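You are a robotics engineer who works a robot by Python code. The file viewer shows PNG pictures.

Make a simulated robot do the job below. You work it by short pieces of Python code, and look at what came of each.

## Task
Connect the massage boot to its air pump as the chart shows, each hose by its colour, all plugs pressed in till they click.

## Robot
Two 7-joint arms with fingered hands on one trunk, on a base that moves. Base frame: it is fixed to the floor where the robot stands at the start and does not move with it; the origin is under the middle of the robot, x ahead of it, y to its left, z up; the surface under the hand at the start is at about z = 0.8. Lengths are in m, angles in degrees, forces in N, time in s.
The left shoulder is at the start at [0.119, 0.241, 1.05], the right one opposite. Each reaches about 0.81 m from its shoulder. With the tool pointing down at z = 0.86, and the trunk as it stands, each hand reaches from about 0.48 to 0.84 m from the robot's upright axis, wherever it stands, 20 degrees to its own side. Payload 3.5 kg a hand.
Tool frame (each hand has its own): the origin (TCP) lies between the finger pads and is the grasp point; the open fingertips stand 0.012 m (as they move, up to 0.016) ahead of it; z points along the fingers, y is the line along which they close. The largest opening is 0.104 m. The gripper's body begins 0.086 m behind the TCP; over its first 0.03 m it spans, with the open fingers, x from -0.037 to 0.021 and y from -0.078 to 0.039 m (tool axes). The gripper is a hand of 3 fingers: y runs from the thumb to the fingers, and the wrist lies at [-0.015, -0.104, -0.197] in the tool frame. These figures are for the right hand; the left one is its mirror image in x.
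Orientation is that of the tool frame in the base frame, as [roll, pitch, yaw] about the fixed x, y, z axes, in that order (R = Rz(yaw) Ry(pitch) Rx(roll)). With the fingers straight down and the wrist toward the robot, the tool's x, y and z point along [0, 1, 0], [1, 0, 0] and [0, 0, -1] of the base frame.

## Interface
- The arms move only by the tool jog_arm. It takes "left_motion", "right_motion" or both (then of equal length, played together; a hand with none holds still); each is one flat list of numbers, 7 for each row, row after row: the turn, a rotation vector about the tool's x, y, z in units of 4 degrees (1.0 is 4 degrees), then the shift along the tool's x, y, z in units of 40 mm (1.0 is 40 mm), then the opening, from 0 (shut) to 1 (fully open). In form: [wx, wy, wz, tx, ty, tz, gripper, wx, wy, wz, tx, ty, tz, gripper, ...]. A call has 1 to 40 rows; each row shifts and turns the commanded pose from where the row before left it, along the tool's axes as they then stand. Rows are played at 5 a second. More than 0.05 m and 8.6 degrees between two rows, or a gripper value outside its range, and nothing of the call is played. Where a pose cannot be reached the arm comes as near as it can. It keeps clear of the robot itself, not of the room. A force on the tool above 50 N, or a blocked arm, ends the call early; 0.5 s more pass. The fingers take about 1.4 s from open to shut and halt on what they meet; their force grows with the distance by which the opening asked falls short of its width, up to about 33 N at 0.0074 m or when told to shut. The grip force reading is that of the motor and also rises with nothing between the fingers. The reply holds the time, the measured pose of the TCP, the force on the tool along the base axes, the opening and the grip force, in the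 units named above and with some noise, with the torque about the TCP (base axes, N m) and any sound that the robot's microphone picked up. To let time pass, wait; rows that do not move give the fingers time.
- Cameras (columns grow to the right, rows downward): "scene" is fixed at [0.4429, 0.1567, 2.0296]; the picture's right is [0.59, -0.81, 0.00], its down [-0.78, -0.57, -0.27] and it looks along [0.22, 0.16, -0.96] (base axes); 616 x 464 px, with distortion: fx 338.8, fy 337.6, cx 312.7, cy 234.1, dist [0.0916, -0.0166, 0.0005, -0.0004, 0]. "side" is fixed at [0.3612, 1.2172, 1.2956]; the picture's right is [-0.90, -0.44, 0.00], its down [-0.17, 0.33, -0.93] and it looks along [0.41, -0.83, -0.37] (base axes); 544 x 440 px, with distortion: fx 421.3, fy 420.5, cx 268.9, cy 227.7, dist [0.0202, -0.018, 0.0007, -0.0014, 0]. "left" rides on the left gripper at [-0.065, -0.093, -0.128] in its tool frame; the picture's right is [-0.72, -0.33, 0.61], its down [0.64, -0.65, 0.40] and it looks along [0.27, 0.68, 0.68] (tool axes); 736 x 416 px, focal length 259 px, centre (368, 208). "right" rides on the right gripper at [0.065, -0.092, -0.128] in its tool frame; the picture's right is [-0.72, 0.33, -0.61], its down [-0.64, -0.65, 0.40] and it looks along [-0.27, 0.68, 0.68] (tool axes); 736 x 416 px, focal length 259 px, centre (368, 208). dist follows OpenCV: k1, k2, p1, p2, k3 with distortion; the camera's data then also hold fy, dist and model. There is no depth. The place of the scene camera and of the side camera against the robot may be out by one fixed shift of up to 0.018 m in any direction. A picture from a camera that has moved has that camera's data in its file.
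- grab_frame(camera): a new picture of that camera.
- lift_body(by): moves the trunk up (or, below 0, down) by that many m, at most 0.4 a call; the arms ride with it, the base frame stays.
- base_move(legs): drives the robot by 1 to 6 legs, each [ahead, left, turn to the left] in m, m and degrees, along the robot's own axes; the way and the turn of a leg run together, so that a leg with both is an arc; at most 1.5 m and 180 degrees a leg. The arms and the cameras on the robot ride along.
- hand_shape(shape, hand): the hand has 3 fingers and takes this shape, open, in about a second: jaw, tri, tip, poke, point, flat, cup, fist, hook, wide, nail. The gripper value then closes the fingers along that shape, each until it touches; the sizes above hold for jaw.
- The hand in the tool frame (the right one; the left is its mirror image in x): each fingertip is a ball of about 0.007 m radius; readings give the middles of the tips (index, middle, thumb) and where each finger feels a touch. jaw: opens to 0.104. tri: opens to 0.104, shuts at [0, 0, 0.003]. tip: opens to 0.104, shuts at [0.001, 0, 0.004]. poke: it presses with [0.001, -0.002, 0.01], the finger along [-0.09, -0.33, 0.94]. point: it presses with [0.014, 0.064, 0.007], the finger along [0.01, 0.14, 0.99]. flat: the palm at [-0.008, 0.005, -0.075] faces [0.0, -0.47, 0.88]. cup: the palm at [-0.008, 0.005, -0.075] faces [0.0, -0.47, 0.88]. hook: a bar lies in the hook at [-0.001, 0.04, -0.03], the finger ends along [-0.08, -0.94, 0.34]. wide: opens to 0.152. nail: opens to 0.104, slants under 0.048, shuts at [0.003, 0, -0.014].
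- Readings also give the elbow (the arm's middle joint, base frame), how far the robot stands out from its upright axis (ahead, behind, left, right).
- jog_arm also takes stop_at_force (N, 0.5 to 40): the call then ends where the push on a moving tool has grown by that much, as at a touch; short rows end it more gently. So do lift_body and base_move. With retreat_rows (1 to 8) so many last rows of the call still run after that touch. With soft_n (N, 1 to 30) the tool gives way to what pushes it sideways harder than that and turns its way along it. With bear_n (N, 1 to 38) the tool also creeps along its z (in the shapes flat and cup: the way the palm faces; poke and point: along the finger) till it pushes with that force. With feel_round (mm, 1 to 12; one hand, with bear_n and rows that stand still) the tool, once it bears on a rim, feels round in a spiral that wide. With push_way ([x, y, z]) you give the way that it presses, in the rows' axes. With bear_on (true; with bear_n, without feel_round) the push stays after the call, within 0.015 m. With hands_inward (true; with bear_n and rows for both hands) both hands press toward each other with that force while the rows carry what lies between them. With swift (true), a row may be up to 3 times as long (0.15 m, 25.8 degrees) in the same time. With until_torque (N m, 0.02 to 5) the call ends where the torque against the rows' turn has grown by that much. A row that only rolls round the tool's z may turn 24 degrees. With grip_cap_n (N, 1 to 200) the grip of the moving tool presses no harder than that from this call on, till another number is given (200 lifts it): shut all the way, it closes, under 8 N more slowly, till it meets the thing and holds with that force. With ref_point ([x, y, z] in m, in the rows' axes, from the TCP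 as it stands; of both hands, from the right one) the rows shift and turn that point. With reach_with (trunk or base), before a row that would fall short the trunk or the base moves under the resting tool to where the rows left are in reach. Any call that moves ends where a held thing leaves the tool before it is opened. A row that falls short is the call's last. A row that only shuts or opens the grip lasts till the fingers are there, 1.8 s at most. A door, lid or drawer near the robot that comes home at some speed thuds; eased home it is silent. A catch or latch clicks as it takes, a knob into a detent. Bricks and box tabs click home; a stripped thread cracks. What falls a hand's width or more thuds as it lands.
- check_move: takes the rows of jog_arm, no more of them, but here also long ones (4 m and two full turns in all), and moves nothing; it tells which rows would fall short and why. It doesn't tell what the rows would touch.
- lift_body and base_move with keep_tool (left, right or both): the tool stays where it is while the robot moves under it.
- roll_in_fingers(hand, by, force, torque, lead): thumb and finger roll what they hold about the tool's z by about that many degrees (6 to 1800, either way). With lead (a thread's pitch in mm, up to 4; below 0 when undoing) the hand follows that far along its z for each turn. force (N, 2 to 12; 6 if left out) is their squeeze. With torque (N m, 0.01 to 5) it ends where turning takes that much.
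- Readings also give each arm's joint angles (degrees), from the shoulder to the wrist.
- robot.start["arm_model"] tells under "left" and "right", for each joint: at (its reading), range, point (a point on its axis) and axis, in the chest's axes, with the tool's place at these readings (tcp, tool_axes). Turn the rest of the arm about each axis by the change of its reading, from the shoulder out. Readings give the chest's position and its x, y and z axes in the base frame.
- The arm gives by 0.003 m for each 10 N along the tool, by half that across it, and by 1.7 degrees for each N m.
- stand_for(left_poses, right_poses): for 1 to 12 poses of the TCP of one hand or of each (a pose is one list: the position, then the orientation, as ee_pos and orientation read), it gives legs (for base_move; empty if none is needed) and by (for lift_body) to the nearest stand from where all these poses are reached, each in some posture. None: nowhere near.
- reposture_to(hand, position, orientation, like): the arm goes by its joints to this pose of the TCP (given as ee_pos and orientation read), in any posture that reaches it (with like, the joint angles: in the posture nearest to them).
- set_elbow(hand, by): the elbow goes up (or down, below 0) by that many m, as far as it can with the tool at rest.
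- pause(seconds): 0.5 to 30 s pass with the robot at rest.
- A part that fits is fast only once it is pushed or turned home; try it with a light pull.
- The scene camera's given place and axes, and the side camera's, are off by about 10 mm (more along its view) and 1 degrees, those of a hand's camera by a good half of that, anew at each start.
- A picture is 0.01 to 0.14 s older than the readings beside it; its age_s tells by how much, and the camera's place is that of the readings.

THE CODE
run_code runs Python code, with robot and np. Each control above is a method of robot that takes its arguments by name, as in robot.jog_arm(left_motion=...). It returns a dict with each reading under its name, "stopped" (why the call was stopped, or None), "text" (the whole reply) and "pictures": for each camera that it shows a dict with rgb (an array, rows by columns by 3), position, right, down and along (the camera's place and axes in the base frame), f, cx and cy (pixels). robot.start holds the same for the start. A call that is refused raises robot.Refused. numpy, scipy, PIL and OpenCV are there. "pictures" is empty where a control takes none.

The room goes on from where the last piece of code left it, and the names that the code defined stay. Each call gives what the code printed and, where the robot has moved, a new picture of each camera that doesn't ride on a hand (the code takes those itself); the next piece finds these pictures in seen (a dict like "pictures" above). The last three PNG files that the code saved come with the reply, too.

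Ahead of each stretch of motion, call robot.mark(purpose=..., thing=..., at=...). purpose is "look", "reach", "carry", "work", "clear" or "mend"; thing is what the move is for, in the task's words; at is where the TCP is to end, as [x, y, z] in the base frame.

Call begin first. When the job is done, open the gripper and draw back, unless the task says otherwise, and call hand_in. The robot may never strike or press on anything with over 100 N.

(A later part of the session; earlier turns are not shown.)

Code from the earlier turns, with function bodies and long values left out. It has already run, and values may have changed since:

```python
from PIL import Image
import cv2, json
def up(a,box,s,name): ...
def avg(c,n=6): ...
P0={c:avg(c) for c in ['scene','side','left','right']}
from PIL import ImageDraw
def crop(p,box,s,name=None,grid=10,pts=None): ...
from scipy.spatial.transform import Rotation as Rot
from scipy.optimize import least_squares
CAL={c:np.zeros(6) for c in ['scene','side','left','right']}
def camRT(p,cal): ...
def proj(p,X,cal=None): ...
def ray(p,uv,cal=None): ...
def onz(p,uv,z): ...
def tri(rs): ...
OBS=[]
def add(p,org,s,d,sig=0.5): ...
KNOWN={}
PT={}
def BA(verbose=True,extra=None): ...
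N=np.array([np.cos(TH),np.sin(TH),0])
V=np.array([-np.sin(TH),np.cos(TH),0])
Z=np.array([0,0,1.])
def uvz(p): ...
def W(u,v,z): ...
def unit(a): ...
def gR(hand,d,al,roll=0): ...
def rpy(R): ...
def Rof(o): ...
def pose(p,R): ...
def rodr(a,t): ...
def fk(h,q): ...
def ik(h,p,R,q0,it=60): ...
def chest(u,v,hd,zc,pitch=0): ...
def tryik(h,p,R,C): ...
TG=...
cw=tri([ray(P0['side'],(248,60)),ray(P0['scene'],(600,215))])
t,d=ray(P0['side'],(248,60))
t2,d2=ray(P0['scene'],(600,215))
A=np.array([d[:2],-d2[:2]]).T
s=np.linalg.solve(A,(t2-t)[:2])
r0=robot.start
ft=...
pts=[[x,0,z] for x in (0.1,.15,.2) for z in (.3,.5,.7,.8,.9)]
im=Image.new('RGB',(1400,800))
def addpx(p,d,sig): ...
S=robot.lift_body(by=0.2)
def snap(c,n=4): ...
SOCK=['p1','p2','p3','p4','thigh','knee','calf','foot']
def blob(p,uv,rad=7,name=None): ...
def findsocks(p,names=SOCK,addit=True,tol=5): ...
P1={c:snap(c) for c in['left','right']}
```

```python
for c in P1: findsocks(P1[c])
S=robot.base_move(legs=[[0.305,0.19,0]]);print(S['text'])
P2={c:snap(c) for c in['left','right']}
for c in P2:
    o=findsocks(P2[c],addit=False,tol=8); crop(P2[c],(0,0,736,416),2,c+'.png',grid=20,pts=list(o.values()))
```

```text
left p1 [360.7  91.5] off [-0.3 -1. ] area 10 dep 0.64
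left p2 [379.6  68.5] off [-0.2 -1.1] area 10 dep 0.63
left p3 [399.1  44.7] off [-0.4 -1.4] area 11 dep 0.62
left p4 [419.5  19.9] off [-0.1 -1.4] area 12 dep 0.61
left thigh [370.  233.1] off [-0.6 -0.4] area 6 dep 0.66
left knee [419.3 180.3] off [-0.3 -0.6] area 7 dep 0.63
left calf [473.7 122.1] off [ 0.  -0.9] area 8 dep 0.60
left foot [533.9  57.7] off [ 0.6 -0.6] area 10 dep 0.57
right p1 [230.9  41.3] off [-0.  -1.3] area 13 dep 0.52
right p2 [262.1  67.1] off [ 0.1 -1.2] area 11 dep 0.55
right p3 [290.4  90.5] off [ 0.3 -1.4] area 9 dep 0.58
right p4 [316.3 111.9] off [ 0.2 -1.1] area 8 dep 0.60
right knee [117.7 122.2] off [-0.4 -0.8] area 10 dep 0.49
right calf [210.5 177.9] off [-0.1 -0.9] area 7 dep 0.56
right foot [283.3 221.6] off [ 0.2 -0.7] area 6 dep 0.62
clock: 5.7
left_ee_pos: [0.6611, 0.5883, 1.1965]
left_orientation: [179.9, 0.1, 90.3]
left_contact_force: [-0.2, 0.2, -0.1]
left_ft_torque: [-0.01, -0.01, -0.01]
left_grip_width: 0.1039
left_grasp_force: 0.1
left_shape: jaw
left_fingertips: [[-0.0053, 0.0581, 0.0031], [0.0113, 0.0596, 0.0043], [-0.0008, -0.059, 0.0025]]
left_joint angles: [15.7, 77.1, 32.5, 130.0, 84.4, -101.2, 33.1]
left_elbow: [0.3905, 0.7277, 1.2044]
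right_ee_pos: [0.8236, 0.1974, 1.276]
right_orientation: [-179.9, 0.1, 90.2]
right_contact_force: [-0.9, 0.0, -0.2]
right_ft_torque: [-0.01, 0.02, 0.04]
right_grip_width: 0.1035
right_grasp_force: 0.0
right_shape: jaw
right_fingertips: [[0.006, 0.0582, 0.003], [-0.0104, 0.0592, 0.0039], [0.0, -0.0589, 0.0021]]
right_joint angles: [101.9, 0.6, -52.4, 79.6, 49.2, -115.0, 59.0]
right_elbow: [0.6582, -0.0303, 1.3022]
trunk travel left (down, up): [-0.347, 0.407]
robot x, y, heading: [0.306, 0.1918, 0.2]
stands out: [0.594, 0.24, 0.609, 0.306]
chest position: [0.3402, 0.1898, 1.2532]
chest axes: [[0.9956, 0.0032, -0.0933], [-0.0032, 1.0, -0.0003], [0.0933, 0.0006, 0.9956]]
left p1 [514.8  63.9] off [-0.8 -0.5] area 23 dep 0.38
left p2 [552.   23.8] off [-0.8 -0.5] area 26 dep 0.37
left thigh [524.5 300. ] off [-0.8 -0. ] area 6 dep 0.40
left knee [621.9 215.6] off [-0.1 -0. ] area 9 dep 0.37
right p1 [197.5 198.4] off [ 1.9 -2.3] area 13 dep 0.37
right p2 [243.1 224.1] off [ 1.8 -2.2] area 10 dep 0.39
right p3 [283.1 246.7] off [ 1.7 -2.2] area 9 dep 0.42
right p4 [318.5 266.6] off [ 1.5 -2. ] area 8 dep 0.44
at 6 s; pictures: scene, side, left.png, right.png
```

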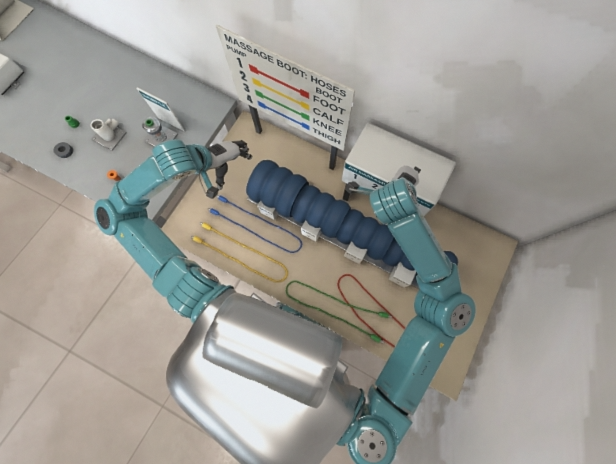

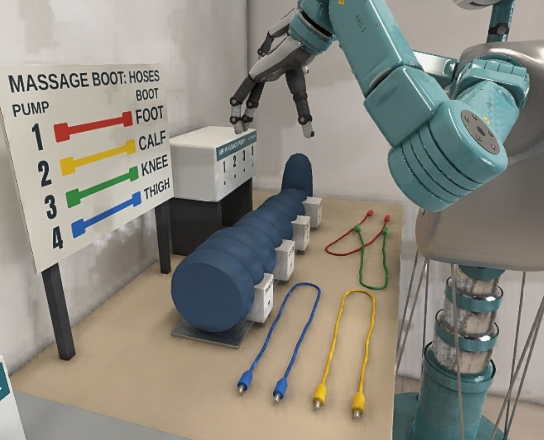

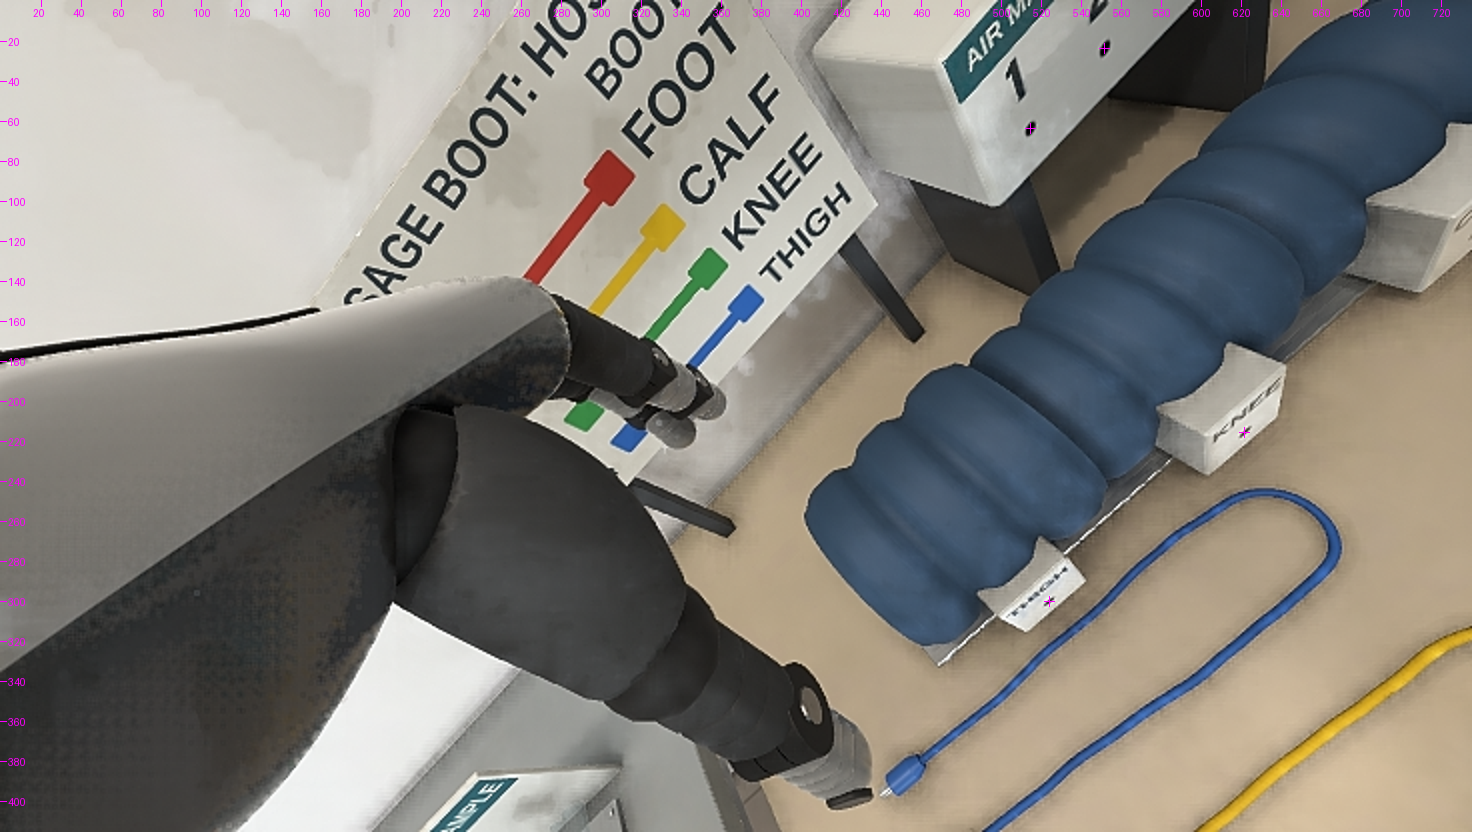

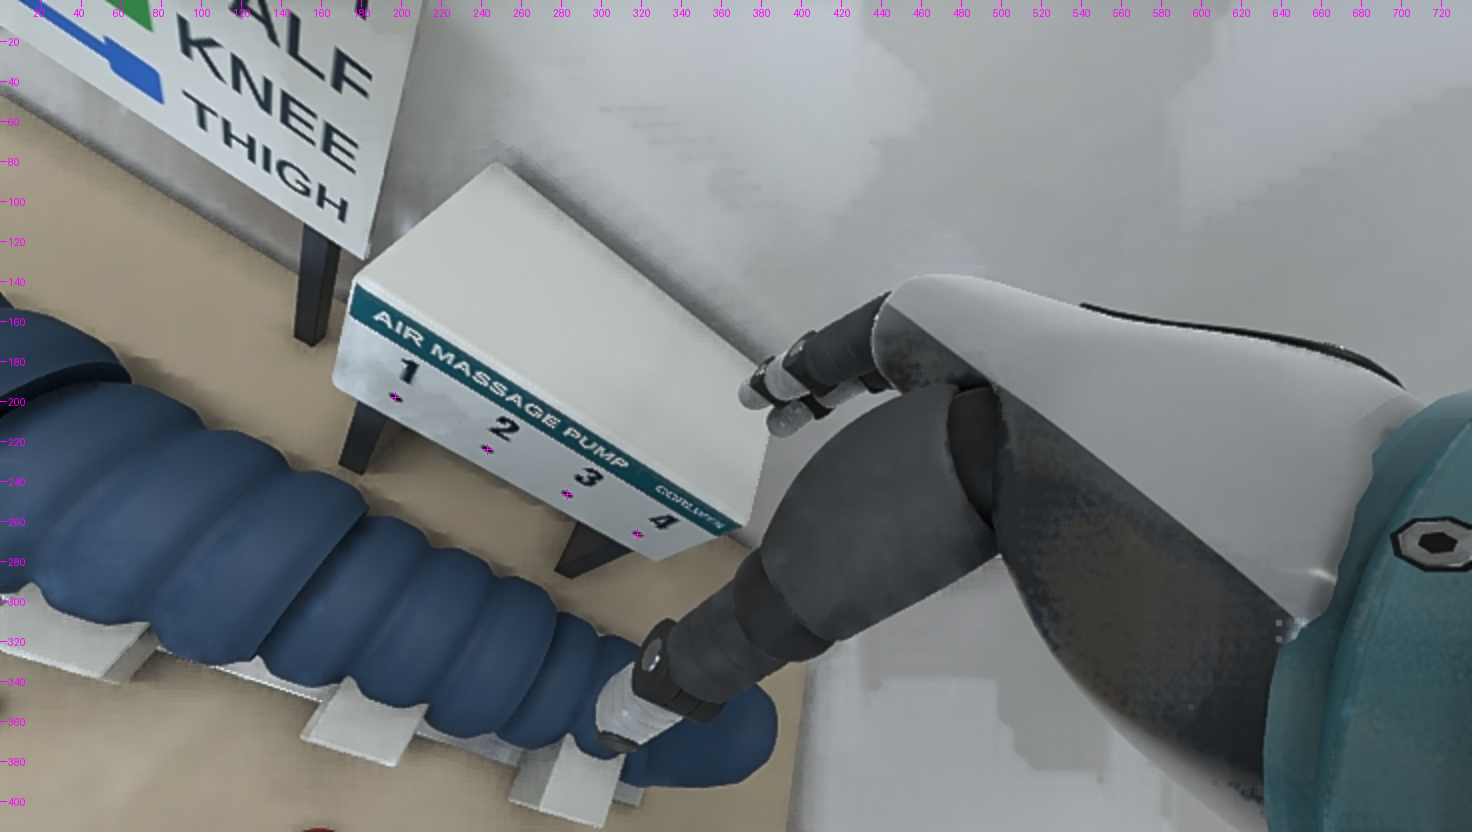

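```python
for c in P2: findsocks(P2[c],tol=8)
for c in ('left','right'): P0[c]['old']=1;P1[c]['old']=1
def camRT(p,cal,dl=None,od=None):
    if '_R' not in p:
        R=np.array([p['right'],p['down'],p['along']]).T
        u,_,vt=np.linalg.svd(R); p['_R']=u@vt
    R=p['_R'];t=np.array(p['position'])
    if dl is None: dl=p.get('dl',np.zeros(6))
    if p.get('old'):
        od=ODO if od is None else od
        Ro=rodr(Z,od[2]);R=Ro@R;t=Ro@t+[od[0],od[1],0]
    c=cal+dl
    return R@Rot.from_rotvec(c[:3]).as_matrix(), t+R@c[3:]
ODO=np.zeros(3)
def proj(p,X,cal=None,dl=None,od=None):
    if cal is None: cal=CAL[p['name']]
    R,t=camRT(p,cal,dl,od); Xc=(np.atleast_2d(X)-t)@R
    x=Xc[:,0]/Xc[:,2]; y=Xc[:,1]/Xc[:,2]
    if 'dist' in p:
        k1,k2,p1,p2,k3=p['dist']; r2=x*x+y*y; f=1+k1*r2+k2*r2*r2+k3*r2**3
        x,y=x*f+2*p1*x*y+p2*(r2+2*x*x), y*f+p1*(r2+2*y*y)+2*p2*x*y
    return np.stack([p['f']*x+p['cx']-.5,p.get('fy',p['f'])*y+p['cy']-.5],1)
OBS=[o for o in OBS if not (o[1]=='foot' and o[0]['name']=='side')]
def struct(pts):
    r=[]
    for g in (['p1','p2','p3','p4'],['thigh','knee','calf','foot']):
        a=np.array([pts[k] for k in g]); r+=list((np.diff(a,2,axis=0)).ravel()/.0003)+list(np.diff(a[:,2])/.0002)
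    return np.array(r)
def BA(show=SOCK):
    global ODO
    names=sorted({o[1] for o in OBS if o[1] not in KNOWN}); names=[n for n in names if sum(o[1]==n for o in OBS)>=2]
    cams=['scene','side','left','right']
    ob=[o for o in OBS if o[1] in names or o[1] in KNOWN]
    groups={}
    for o in ob: groups.setdefault(id(o[0]),[]).append(o)
    G=list(groups.values()); HG=[g for g in G if g[0][0]['name'] in('left','right')]
    n0=27+6*len(HG)
    x0=np.concatenate([CAL[c] for c in cams]+[ODO]+[g[0][0].get('dl',np.zeros(6)) for g in HG]+[PT[n] if n in PT else tri([ray(o[0],o[2]) for o in OBS if o[1]==n]) for n in names])
    hi={id(g):i for i,g in enumerate(HG)}
    UV=[np.array([o[2] for o in g]) for g in G];SG=[np.array([o[3] for o in g])[:,None] for g in G]
    def res(x):
        cal={c:x[6*i:6*i+6] for i,c in enumerate(cams)};od=x[24:27]
        pts={n:x[n0+3*i:n0+3+3*i] for i,n in enumerate(names)}; pts.update(KNOWN)
        r=[]
        for g,uv,sg in zip(G,UV,SG):
            p=g[0][0]; dl=x[27+6*hi[id(g)]:33+6*hi[id(g)]] if id(g) in hi else np.zeros(6)
            r.append(((proj(p,np.array([pts[o[1]] for o in g]),cal[p['name']],dl,od)-uv)/sg).ravel())
        for c in cams:
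            sr,st=(np.radians(.8),.012) if c in('scene','side') else (np.radians(.45),.0035)
            r.append(cal[c]/np.array([sr]*3+[st]*3))
        r.append(od/[.002,.002,.002]); r.append(x[27:n0]/np.tile([np.radians(.08)]*3+[.0004]*3,len(HG)))
        r.append(struct(pts))
        return np.concatenate(r)
    s=least_squares(res,x0,loss='soft_l1',f_scale=2,x_scale=0.01,max_nfev=25)
    for i,c in enumerate(cams): CAL[c]=s.x[6*i:6*i+6]
    ODO=s.x[24:27]
    for i,g in enumerate(HG): g[0][0]['dl']=s.x[27+6*i:33+6*i]
    sd=np.sqrt(np.diag(np.linalg.inv(s.jac.T@s.jac)))
    for i,n in enumerate(names):
        PT[n]=s.x[n0+3*i:n0+3+3*i]
        if n in show: print(n,uvz(PT[n]),sd[n0+3*i:n0+3+3*i],'maxres %.1f'%max(np.linalg.norm(proj(o[0],PT[n])[0]-o[2]) for o in ob if o[1]==n))
    for i,c in enumerate(cams): print(c,np.degrees(CAL[c][:3]),CAL[c][3:],sd[6*i+3:6*i+6])
    print('odo',ODO,'rms',np.sqrt(np.mean(s.fun**2)))
BA(SOCK+['gAc','gBc','rAc','yAt','yAr','bAt','bAr'])
def top(p,u0,u1,v0,v1,z,res=.0002,name=None,pts=None):
    us=np.arange(u1,u0,-res);vs=np.arange(v1,v0,-res)
    U,Vv=np.meshgrid(us,vs,indexing='ij')
    X=U.reshape(-1,1)*N+Vv.reshape(-1,1)*V+z*Z
    uv=proj(p,X).astype(np.float32).reshape(len(us),len(vs),2)
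    im=Image.fromarray(cv2.remap(p['rgb'],uv[...,0],uv[...,1],cv2.INTER_CUBIC));d=ImageDraw.Draw(im)
    st=.01 if res<.0003 else .05
    for u in np.arange(np.ceil(u0/st)*st,u1,st):
        y=(u1-u)/res;d.line([(0,y),(8,y)],fill=(255,0,255));d.text((10,y-5),'%.2f'%u,fill=(255,0,255))
        for v in np.arange(np.ceil(v0/st)*st,v1,st):
            x=(v1-v)/res; d.point([(x,y),(x+1,y),(x,y+1),(x+1,y+1)],fill=(255,0,255))
    for v in np.arange(np.ceil(v0/st)*st,v1,st):
        x=(v1-v)/res;d.line([(x,0),(x,8)],fill=(255,0,255));d.text((x-10,10),'%.2f'%v,fill=(255,0,255))
    if pts is not None:
        for q in pts:
            a=uvz(q);x=(v1-a[1])/res;y=(u1-a[0])/res;d.ellipse([x-3,y-3,x+3,y+3],outline=(0,255,255))
    if name: im.save(name)
    return im
top(P0['right'],.52,.68,-.17,-.03,.806,name='a.png');top(P1['right'],.52,.68,-.17,-.03,.806,name='b.png');top(P0['scene'],.52,.68,-.17,-.03,.806,name='c.png')
```

```text
left p1 [514.8  63.9] off [-0.8 -0.5] area 23 dep 0.38
left p2 [552.   23.8] off [-0.8 -0.5] area 26 dep 0.37
left thigh [524.5 300. ] off [-0.8 -0. ] area 6 dep 0.40
left knee [621.9 215.6] off [-0.1 -0. ] area 9 dep 0.37
right p1 [197.5 198.4] off [ 1.9 -2.3] area 13 dep 0.37
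right p2 [243.1 224.1] off [ 1.8 -2.2] area 10 dep 0.39
right p3 [283.1 246.7] off [ 1.7 -2.2] area 9 dep 0.42
right p4 [318.5 266.6] off [ 1.5 -2. ] area 8 dep 0.44
bAr [0.7339 0.6135 0.8137] [0.0029 0.0032 0.0035] maxres 0.2
bAt [0.7323 0.6623 0.81  ] [0.003  0.0032 0.0036] maxres 0.2
calf [0.7563 0.088  0.8441] [0.0015 0.0011 0.0016] maxres 0.6
foot [ 0.7576 -0.0918  0.8441] [0.0017 0.0013 0.0016] maxres 0.4
gAc [ 0.6378 -0.1012  0.8118] [0.0024 0.0019 0.0037] maxres 0.6
gBc [ 0.5523 -0.1103  0.8122] [0.0022 0.002  0.0041] maxres 0.6
knee [0.755  0.2678 0.8441] [0.0016 0.0011 0.0016] maxres 0.3
p1 [0.9505 0.2043 1.0119] [0.0019 0.0014 0.0016] maxres 0.1
p2 [0.951  0.1343 1.0119] [0.0019 0.0014 0.0016] maxres 0.2
p3 [0.9514 0.0643 1.0119] [0.0019 0.0014 0.0016] maxres 0.2
p4 [ 0.9519 -0.0057  1.0119] [0.002  0.0015 0.0016] maxres 0.1
rAc [ 0.6152 -0.262   0.8127] [0.003  0.0036 0.0048] maxres 0.1
thigh [0.7536 0.4475 0.8441] [0.0018 0.0013 0.0016] maxres 0.6
yAr [0.6108 0.6071 0.8129] [0.0025 0.0032 0.0034] maxres 0.1
yAt [0.6108 0.6562 0.8102] [0.0025 0.0032 0.0035] maxres 0.1
scene [ 0.318  -0.1356 -1.0446] [-0.002  -0.0114 -0.0156] [0.0071 0.0091 0.0041]
side [ 0.1582  0.3369 -0.3202] [ 0.0029 -0.0057  0.0004] [0.0044 0.0034 0.0033]
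left [-0.1557 -0.5163 -0.1976] [-0.0002 -0.0016  0.01  ] [0.0013 0.0013 0.0019]
right [ 0.0132  0.2629 -0.7525] [ 0.002   0.0006 -0.0006] [0.0013 0.0014 0.0017]
odo [ 0.0004 -0.0013  0.0005] rms 0.43917742002857163
at 6 s; pictures: a.png, b.png, c.png
```

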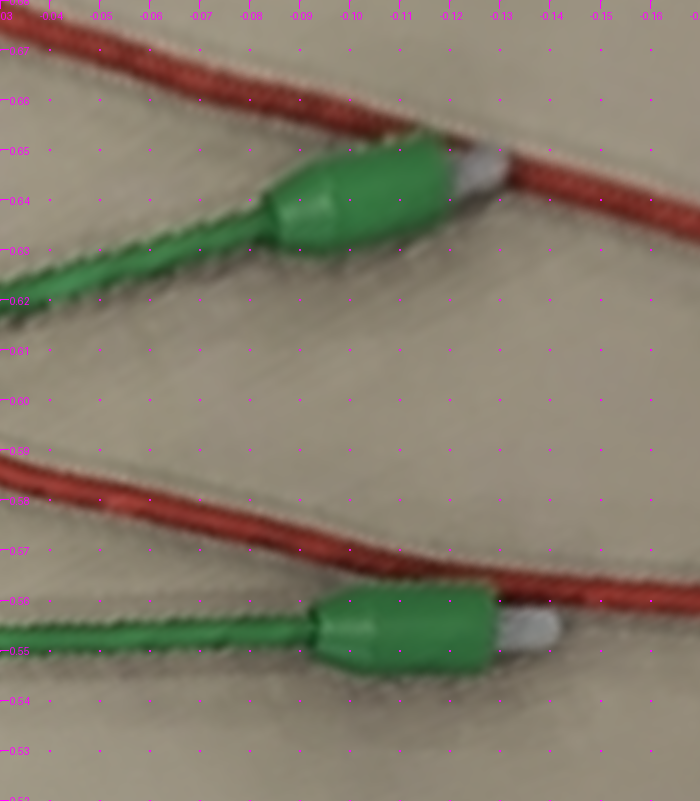

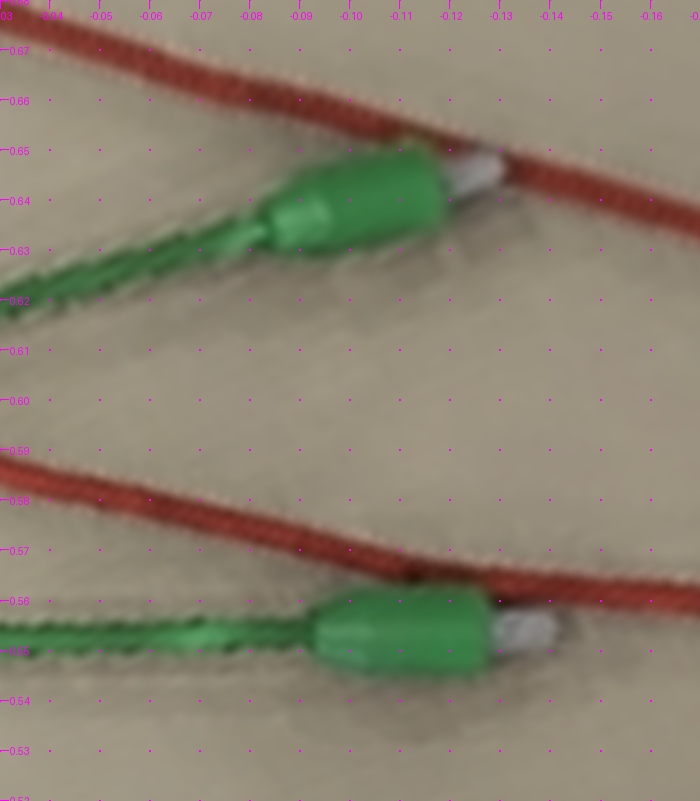

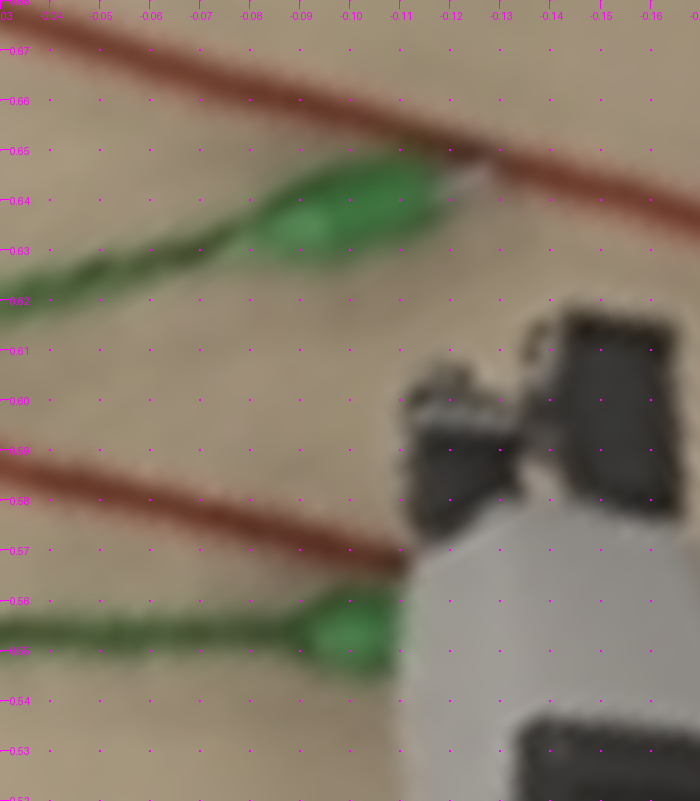

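```python
from scipy.spatial.transform import Slerp
from scipy.interpolate import CubicSpline, PchipInterpolator
GR={'left':1.0,'right':1.0}
def cur(h,s=None):
    s=s or S
    return np.array(s[h+'_ee_pos'],float),Rof(s[h+'_orientation'])
def path(p0,R0,g0,wps,step=.036,dstep=6.5,nmin=2,ease=True):
    # wps: list of (p,R,g); smooth curve through them -> list of poses
    ps=np.array([p0]+[w[0] for w in wps]);Rs=Rot.from_matrix(np.array([R0]+[w[1] for w in wps]));gs=np.array([g0]+[w[2] for w in wps])
    L=np.maximum(np.linalg.norm(np.diff(ps,axis=0),axis=1)/step,np.degrees((Rs[:-1].inv()*Rs[1:]).magnitude())/dstep)+1e-3
    T=np.concatenate([[0],np.cumsum(L)]);f=PchipInterpolator(T,ps);sl=Slerp(T,Rs)
    tt=np.linspace(0,T[-1],600);pp=f(tt);rr=sl(tt)
    ds=np.maximum(np.linalg.norm(np.diff(pp,axis=0),axis=1)/step,np.degrees((rr[:-1].inv()*rr[1:]).magnitude())/dstep)+1e-7
    s=np.concatenate([[0],np.cumsum(ds)])
    n=max(nmin,int(np.ceil(s[-1]+(2 if ease else 0))))
    w=np.ones(n)
    if ease and n>=5: w[0]=.35;w[1]=.75;w[-1]=.3;w[-2]=.65
    elif ease and n>=3: w[0]=.6;w[-1]=.5
    t=np.clip(np.interp(np.cumsum(w)/w.sum()*s[-1],s,tt),0,T[-1])
    return [(f(x),sl(x).as_matrix(),float(np.interp(x,T,gs))) for x in t]
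def rows(p,R,poses):
    out=[]
    for q,Q,g in poses:
        out+=list(np.degrees(Rot.from_matrix(R.T@Q).as_rotvec())/4)+list(R.T@(q-p)/.04)+[g];p,R=q,Q
    return [float(a) for a in out]
def brief(s,hs=('left','right')):
    print('t',s['clock'],'stopped',s['stopped'])
    for h in hs:
        print(h,'uvz',uvz(np.array(s[h+'_ee_pos'])),'rpy',s[h+'_orientation'],'F(uvz)',np.round(uvz(np.array(s[h+'_contact_force'])),1),'w',s[h+'_grip_width'],'gf',s[h+'_grasp_force'],'\n   tips',s[h+'_fingertips'],'q',s[h+'_joint angles'],'elbow',uvz(np.array(s[h+'_elbow'])))
    known=('clock','left_','right_','trunk','robot x','stands out','chest')
    for l in s['text'].split('\n'):
        if not l.startswith(known) or 'touch' in l or 'mean' in l: print('  >',l)
def plan(h,wps,**k):
    p,R=cur(h);return rows(p,R,path(p,R,GR[h],wps,**k))
def chk(h,wps,**k):
    r=plan(h,wps,**k);print(len(r)//7,'rows;',robot.check_move(**{h+'_motion':r})['text'])
def go(h,wps,opts={},quiet=False,**k):
    global S
    r=plan(h,wps,**k);S=robot.jog_arm(**{h+'_motion':r},**opts);GR[h]=wps[-1][2]
    if not quiet:
        brief(S,[h]);p,R=cur(h);print('   err',uvz(p-wps[-1][0]),np.round(np.degrees(Rot.from_matrix(R@wps[-1][1].T).as_rotvec()),2))
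ZP=.811
d=unit(W(.255,-.967,0));Sh=W(.642,-.1165,ZP);Rg=gR('right',d,20)
pg=Sh-.02*d+.005*Z
wp=[(W(.67,-.06,1.0),Rg,.35),(pg+.05*Z,Rg,.28)]
chk('right',wp+[(pg,Rg,.28)])
```

```text
18 rows; right hand would fall short: row 11, 12, 13 (row 11: joint 4 at its end (1 is at the shoulder); short by 0.024 m and 2.0 degrees; another posture of the arm reaches the last pose; with reach_with the robot looks for a place from which the rows are in reach)
right fingertips at the last pose, as now bent (base frame): [[0.696, 0.023, 0.812], [0.704, 0.009, 0.817], [0.591, -0.027, 0.815]]
at 6 s; pictures: scene, side
```

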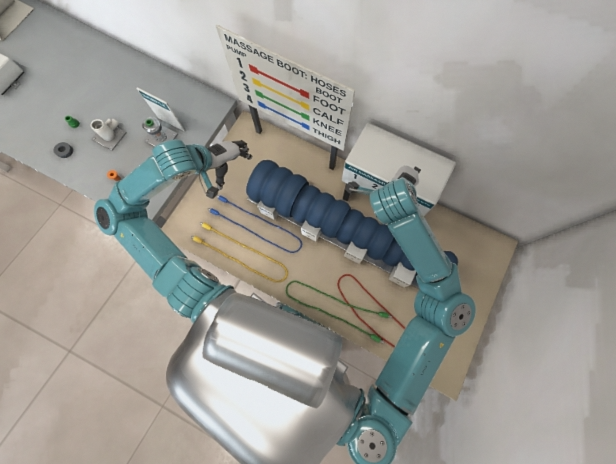

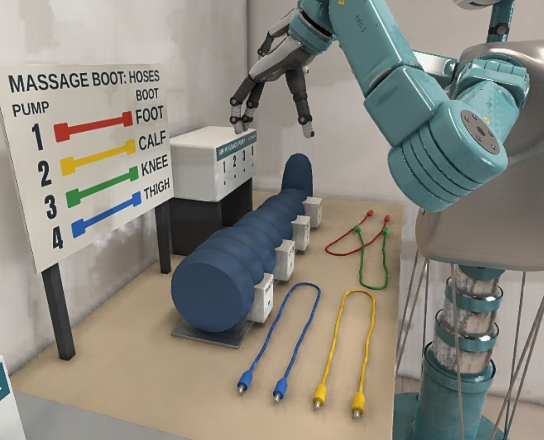

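```python
print('wall foot',[uvz(onz(P0['scene'],uv,0)) for uv in [(401,373),(366,463)]],[uvz(onz(P0['side'],uv,0)) for uv in [(397,375),(480,391)]])
print('table',[uvz(onz(P0['scene'],uv,.803)) for uv in [(457,400),(518,242),(245,112),(159,236)]])
def CH(): return np.array(S['chest position']),np.array(S['chest axes']).T
def ikpath(h,poses,q0=None):
    C=CH();q=np.array(S[h+'_joint angles']) if q0 is None else q0;out=[]
    for p,R,g in poses:
        q,e,m,P=ik(h,C[1].T@(p-C[0]),C[1].T@R,q,it=25);out.append((q,e,m,P@C[1].T+C[0]))
    return out
def show(h,wps,every=2):
    p,R=cur(h);ps=path(p,R,GR[h],wps)
    for i,(o,pp) in enumerate(zip(ikpath(h,ps),ps)):
        if i%every==0 or i==len(ps)-1: print(i+1,uvz(pp[0]),np.round(o[0]),'e %.3f m %.0f'%(o[1],o[2]),'elbow',uvz(o[3][3]))
wp=[(W(.72,-.04,1.0),gR('right',d,10),.35),(pg+.05*Z,Rg,.28)]
show('right',wp+[(pg,Rg,.28)]);chk('right',wp+[(pg,Rg,.28)])
```

```text
wall foot [array([ 0.5134, -0.4446,  0.    ]), array([ 0.0434, -0.4563,  0.    ])] [array([ 0.4377, -0.4559,  0.    ]), array([ 0.0999, -0.4664,  0.    ])]
table [array([ 0.5111, -0.4215,  0.803 ]), array([ 1.1174, -0.4175,  0.803 ]), array([1.1096, 0.7664, 0.803 ]), array([0.4947, 0.7616, 0.803 ])]
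1 [0.8399 0.0714 1.2655] [126.  11. -89.  83.  84. -88.  71.] e 0.000 m 27 elbow [ 0.6031 -0.1686  1.4036]
3 [0.8204 0.0498 1.2137] [125.  18. -95.  97.  82. -82.  75.] e 0.000 m 33 elbow [ 0.5966 -0.2049  1.3941]
5 [0.7959 0.0254 1.1552] [119.  25. -97. 111.  74. -81.  77.] e 0.000 m 33 elbow [ 0.5954 -0.2411  1.3618]
7 [0.7693 0.0012 1.0975] [111.  32. -98. 122.  63. -80.  78.] e 0.000 m 22 elbow [ 0.5905 -0.2727  1.3209]
9 [ 0.7411 -0.0228  1.0405] [100.  38. -98. 131.  51. -81.  75.] e 0.000 m 13 elbow [ 0.5774 -0.3015  1.2695]
11 [ 0.7107 -0.0471  0.9849] [ 86.  45. -97. 137.  37. -83.  71.] e 0.000 m 7 elbow [ 0.5517 -0.3247  1.2115]
13 [ 0.6712 -0.0747  0.937 ] [ 71.  50. -96. 142.  21. -87.  67.] e 0.000 m 2 elbow [ 0.5122 -0.3409  1.1589]
15 [ 0.6389 -0.0959  0.882 ] [ 49.  53. -90. 140.   3. -87.  61.] e 0.000 m 4 elbow [ 0.4579 -0.3444  1.1046]
17 [ 0.6369 -0.0972  0.8262] [ 33.  50. -82. 131.  -7. -81.  56.] e 0.000 m 13 elbow [ 0.4222 -0.3293  1.0641]
18 [ 0.6369 -0.0972  0.816 ] [ 29.  49. -78. 129.  -9. -79.  54.] e 0.000 m 15 elbow [ 0.4108 -0.3245  1.0545]
18 rows; every row is in reach
right fingertips at the last pose, as now bent (base frame): [[0.696, 0.024, 0.812], [0.703, 0.009, 0.817], [0.591, -0.027, 0.815]]
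at 6 s; pictures: scene, side
```

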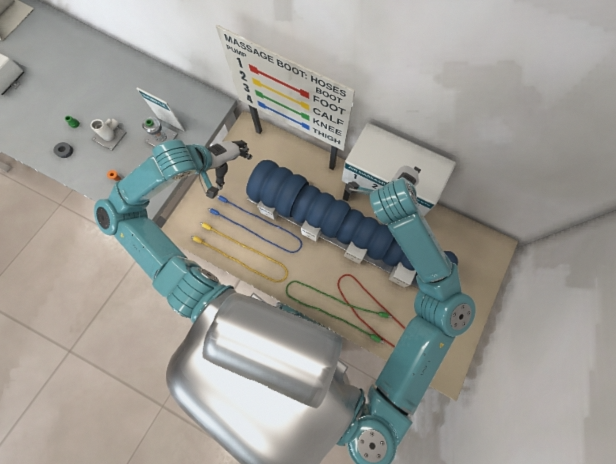

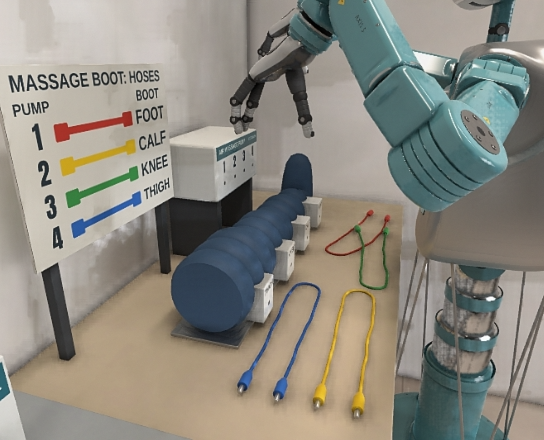

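```python
robot.mark(purpose='reach',thing='green hose plug',at=[float(a) for a in pg])
wp=[(W(.72,-.04,1.0),gR('right',d,10),.35),(pg+.04*Z,Rg,.28)]
go('right',wp)
Q=snap('right');o=findsocks(Q,addit=False,tol=8)
crop(Q,(0,0,736,416),2,'a.png',grid=20,pts=list(o.values()))
top(Q,.58,.70,-.17,-.03,.811,name='b.png',pts=[Sh,Sh-.034*d,Sh+.012*d])
```

```text
t 9.4 stopped None
right uvz [ 0.6388 -0.0978  0.8569] rpy [179.8, 20.0, 113.0] F(uvz) [ 0.7 -0.   0.4] w 0.0355 gf 0.1 
   tips [[0.0063, 0.0344, 0.004], [-0.0111, 0.0218, 0.0038], [0.0001, -0.0235, 0.0033]] q [59.8, 50.8, -106.3, 137.0, 0.2, -86.0, 70.2] elbow [ 0.486  -0.3393  1.1182]
  > right joints allow a turn about the tool's z of: [90.0, -280.0]
   err [ 0.0019 -0.0006  0.0009] [ 0.07 -0.17 -0.05]
right p4 [556.8  30.5] off [-2.1 -0.7] area 66 dep 0.31
at 9 s; pictures: scene, side, a.png, b.png
```

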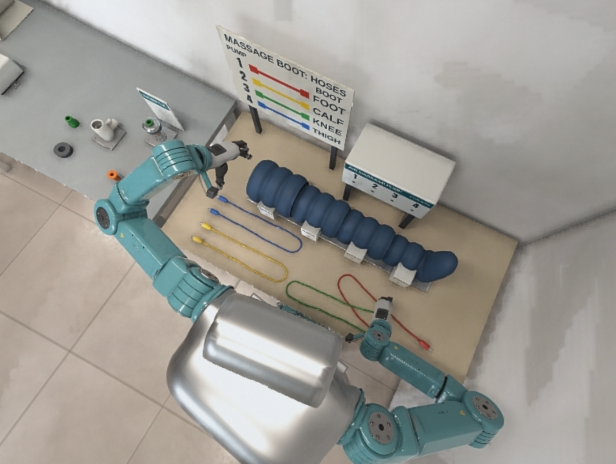

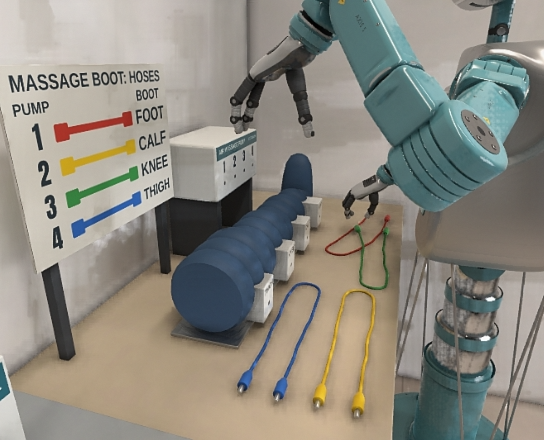

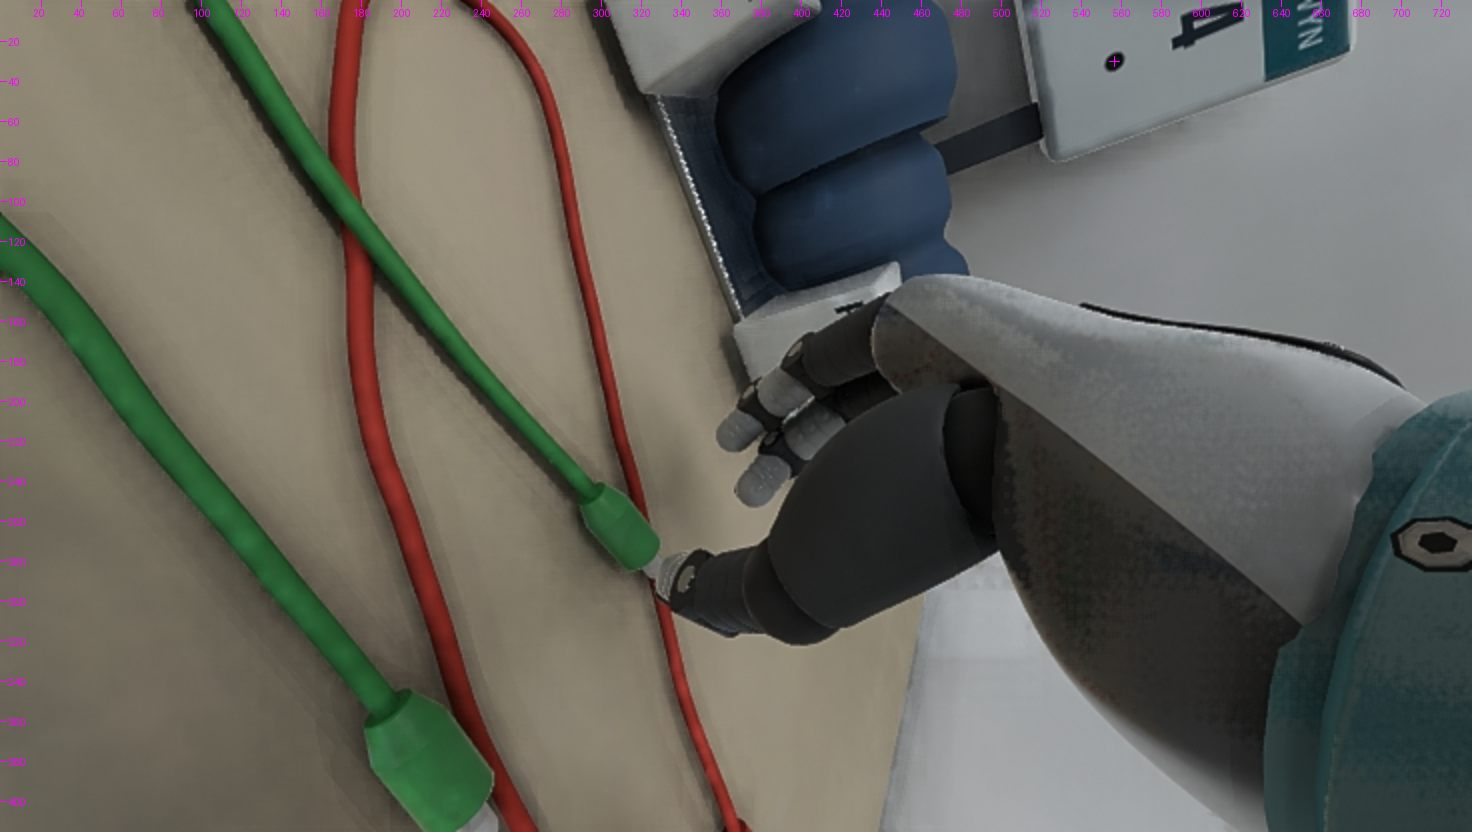

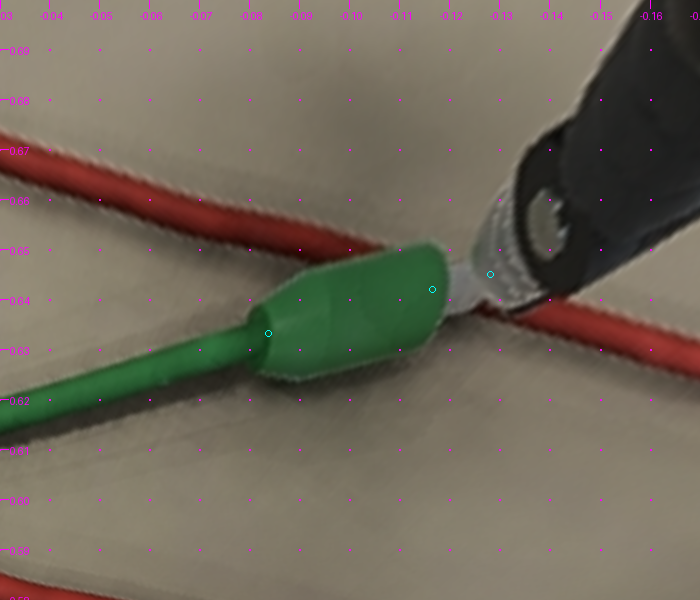

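```python
from scipy.spatial import ConvexHull
from scipy import ndimage as ndi
SH=np.array([.0088,.024,.010,.0048])  # r, Lcyl, Ltaper, r_end
def rings(s,d,sh=None,n=40):
    r,Lc,Lt,r2=SH if sh is None else sh
    a=unit(np.cross(d,Z+.001*N));b=np.cross(d,a);t=np.linspace(0,2*np.pi,n,endpoint=False)
    c=np.outer(np.cos(t),a)+np.outer(np.sin(t),b)
    return np.concatenate([s+r*c,s-Lc*d+r*c,s-(Lc+Lt)*d+r2*c])
def colm(a,col):
    a=a.astype(float);R,G,B=a[...,0],a[...,1],a[...,2];T=R+G+B+25
    return {'g':(G-np.maximum(R,B))/T/.09,'r':(R-G)/T/.2,'b':(B-R)/T/.12,'y':((R+G)/2-B-.09*T)/T/.14}[col]
def hullp(p,s,d,sh=None):
    uv=proj(p,rings(s,d,sh));h=ConvexHull(uv);return uv[h.vertices],h.equations
def edges(p,s,d,col,sh=None,rad=4):
    hv,_=hullp(p,s,d,sh);hv=np.vstack([hv,hv[:1]]);L=np.concatenate([[0],np.cumsum(np.linalg.norm(np.diff(hv,axis=0),axis=1))])
    n=int(np.clip(L[-1]/1.5,16,90));E=[];H,Wd=p['rgb'].shape[:2];img=p['rgb'].astype(float)
    ts=np.arange(-rad-2,rad+2.01,.25)
    for l in np.linspace(0,L[-1],n,endpoint=False):
        i=np.searchsorted(L,l,'right')-1;e=unit(hv[i+1]-hv[i]);q=hv[i]+e*(l-L[i]);nn=np.array([e[1],-e[0]])
        xy=q+np.outer(ts,nn)
        if xy.min()<1 or xy[:,0].max()>Wd-2 or xy[:,1].max()>H-2: continue
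        pr=np.stack([ndi.map_coordinates(img[...,c],[xy[:,1],xy[:,0]],order=1) for c in range(3)],1)
        m=colm(pr,col)
        k=[j for j in range(8,len(ts)-9) if m[j]>=.55>m[j+1]]
        if not k: continue
        j=min(k,key=lambda j:abs(ts[j]))
        if m[j-7]<.6 or m[j+8]>.45: continue
        if pr[j+8].sum()<130 or (col!='y' and pr[j+8].sum()<pr[j-7].sum()*.9): continue
        g=np.linalg.norm(pr[2:]-pr[:-2],axis=1);w=g[max(j-7,0):j+6]**3;tt=ts[1:-1][max(j-7,0):j+6]
        E.append(q+nn*(w@tt)/w.sum())
    return np.array(E).reshape(-1,2)
def dirv(yaw,pit): return W(np.cos(yaw)*np.cos(pit),np.sin(yaw)*np.cos(pit),np.sin(pit))
def fitplug(views,s,d,col,zs=.001,ps=.02,shape=False,rads=(5,3,2),z0=None,draw='a.png',ss=.01,ys=.5):
    a=uvz(d);x=np.concatenate([s,[np.arctan2(a[1],a[0]),np.arcsin(a[2])],SH]);x0=x.copy()
    if z0 is not None: x0[2]=z0
    sg=np.array([ss,ss,zs,ys,ps]+[.002 if shape else 1e-5]*4)
    for rad in rads:
        E=[edges(p,x[:3],dirv(*x[3:5]),col,x[5:],rad) for p in views]
        def res(x):
            r=[(x-x0)/sg]
            for p,e in zip(views,E):
                if len(e):
                    _,eq=hullp(p,x[:3],dirv(*x[3:5]),x[5:]);r.append((e@eq[:,:2].T+eq[:,2]).max(1)/.6)
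            return np.concatenate(r)
        so=least_squares(res,x,loss='cauchy',x_scale=[.001]*3+[.05]*2+[.001]*4);x=so.x
    s,d=x[:3],dirv(*x[3:5])
    print('shoulder',uvz(s),'yaw %.1f pitch %.1f'%tuple(np.degrees(x[3:5])),'shape',x[5:],'n',[len(e) for e in E],'rms %.2f'%np.sqrt(np.mean(so.fun[9:]**2)))
    if draw: drawplug(views,s,d,draw,x[5:],E)
    return s,d,x[5:]
def drawplug(views,s,d,name,sh=None,E=None,extra=None):
    im=Image.new('RGB',(500*min(3,len(views)),500*((len(views)+2)//3)))
    for i,p in enumerate(views):
        hv,_=hullp(p,s,d,sh);c=hv.mean(0);hw=int(max(14,np.abs(hv-c).max()*2));x0,y0=int(c[0])-hw,int(c[1])-hw;sc=500/(2*hw)
        t=crop(p,(x0,y0,x0+2*hw,y0+2*hw),sc,grid=0);dr=ImageDraw.Draw(t);f=lambda q:tuple((q-[x0,y0]+.5)*sc)
        dr.line([f(q) for q in list(hv)+[hv[0]]],fill=(255,0,255))
        dr.line([f(q) for q in proj(p,np.array([s,s+.012*d]))],fill=(0,255,255))
        if E:
            for q in E[i]: X,Y=f(q);dr.ellipse([X-1,Y-1,X+1,Y+1],fill=(255,255,0))
        if extra is not None:
            for q in proj(p,np.array(extra)): X,Y=f(q);dr.ellipse([X-4,Y-4,X+4,Y+4],outline=(255,0,0))
        im.paste(t,(500*(i%3),500*(i//3)))
    im.save(name)
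vs=[Q,P0['right'],P1['right'],P1['left'],P0['scene'],P0['side']]
sA,dA,sh=fitplug(vs,Sh,d,'g',zs=.005,ps=.1,shape=True)
sB,dB,sh2=fitplug(vs,W(.5525,-.127,.811),-V,'g',zs=.005,ps=.1,shape=True,draw='b.png',rads=(10,5,3,2))
r=robot.grab_frame(camera='right');print(r['text'])
```

```text
shoulder [ 0.6426 -0.1147  0.808 ] yaw -72.8 pitch -5.7 shape [0.0088 0.0242 0.0158 0.0031] n [42, 34, 29, 31, 19, 14] rms 0.84
shoulder [ 0.5534 -0.125   0.8109] yaw -87.2 pitch -2.3 shape [0.0091 0.0233 0.0131 0.0049] n [12, 31, 23, 38, 7, 13] rms 0.76
taken
at 9 s; pictures: a.png, b.png
```

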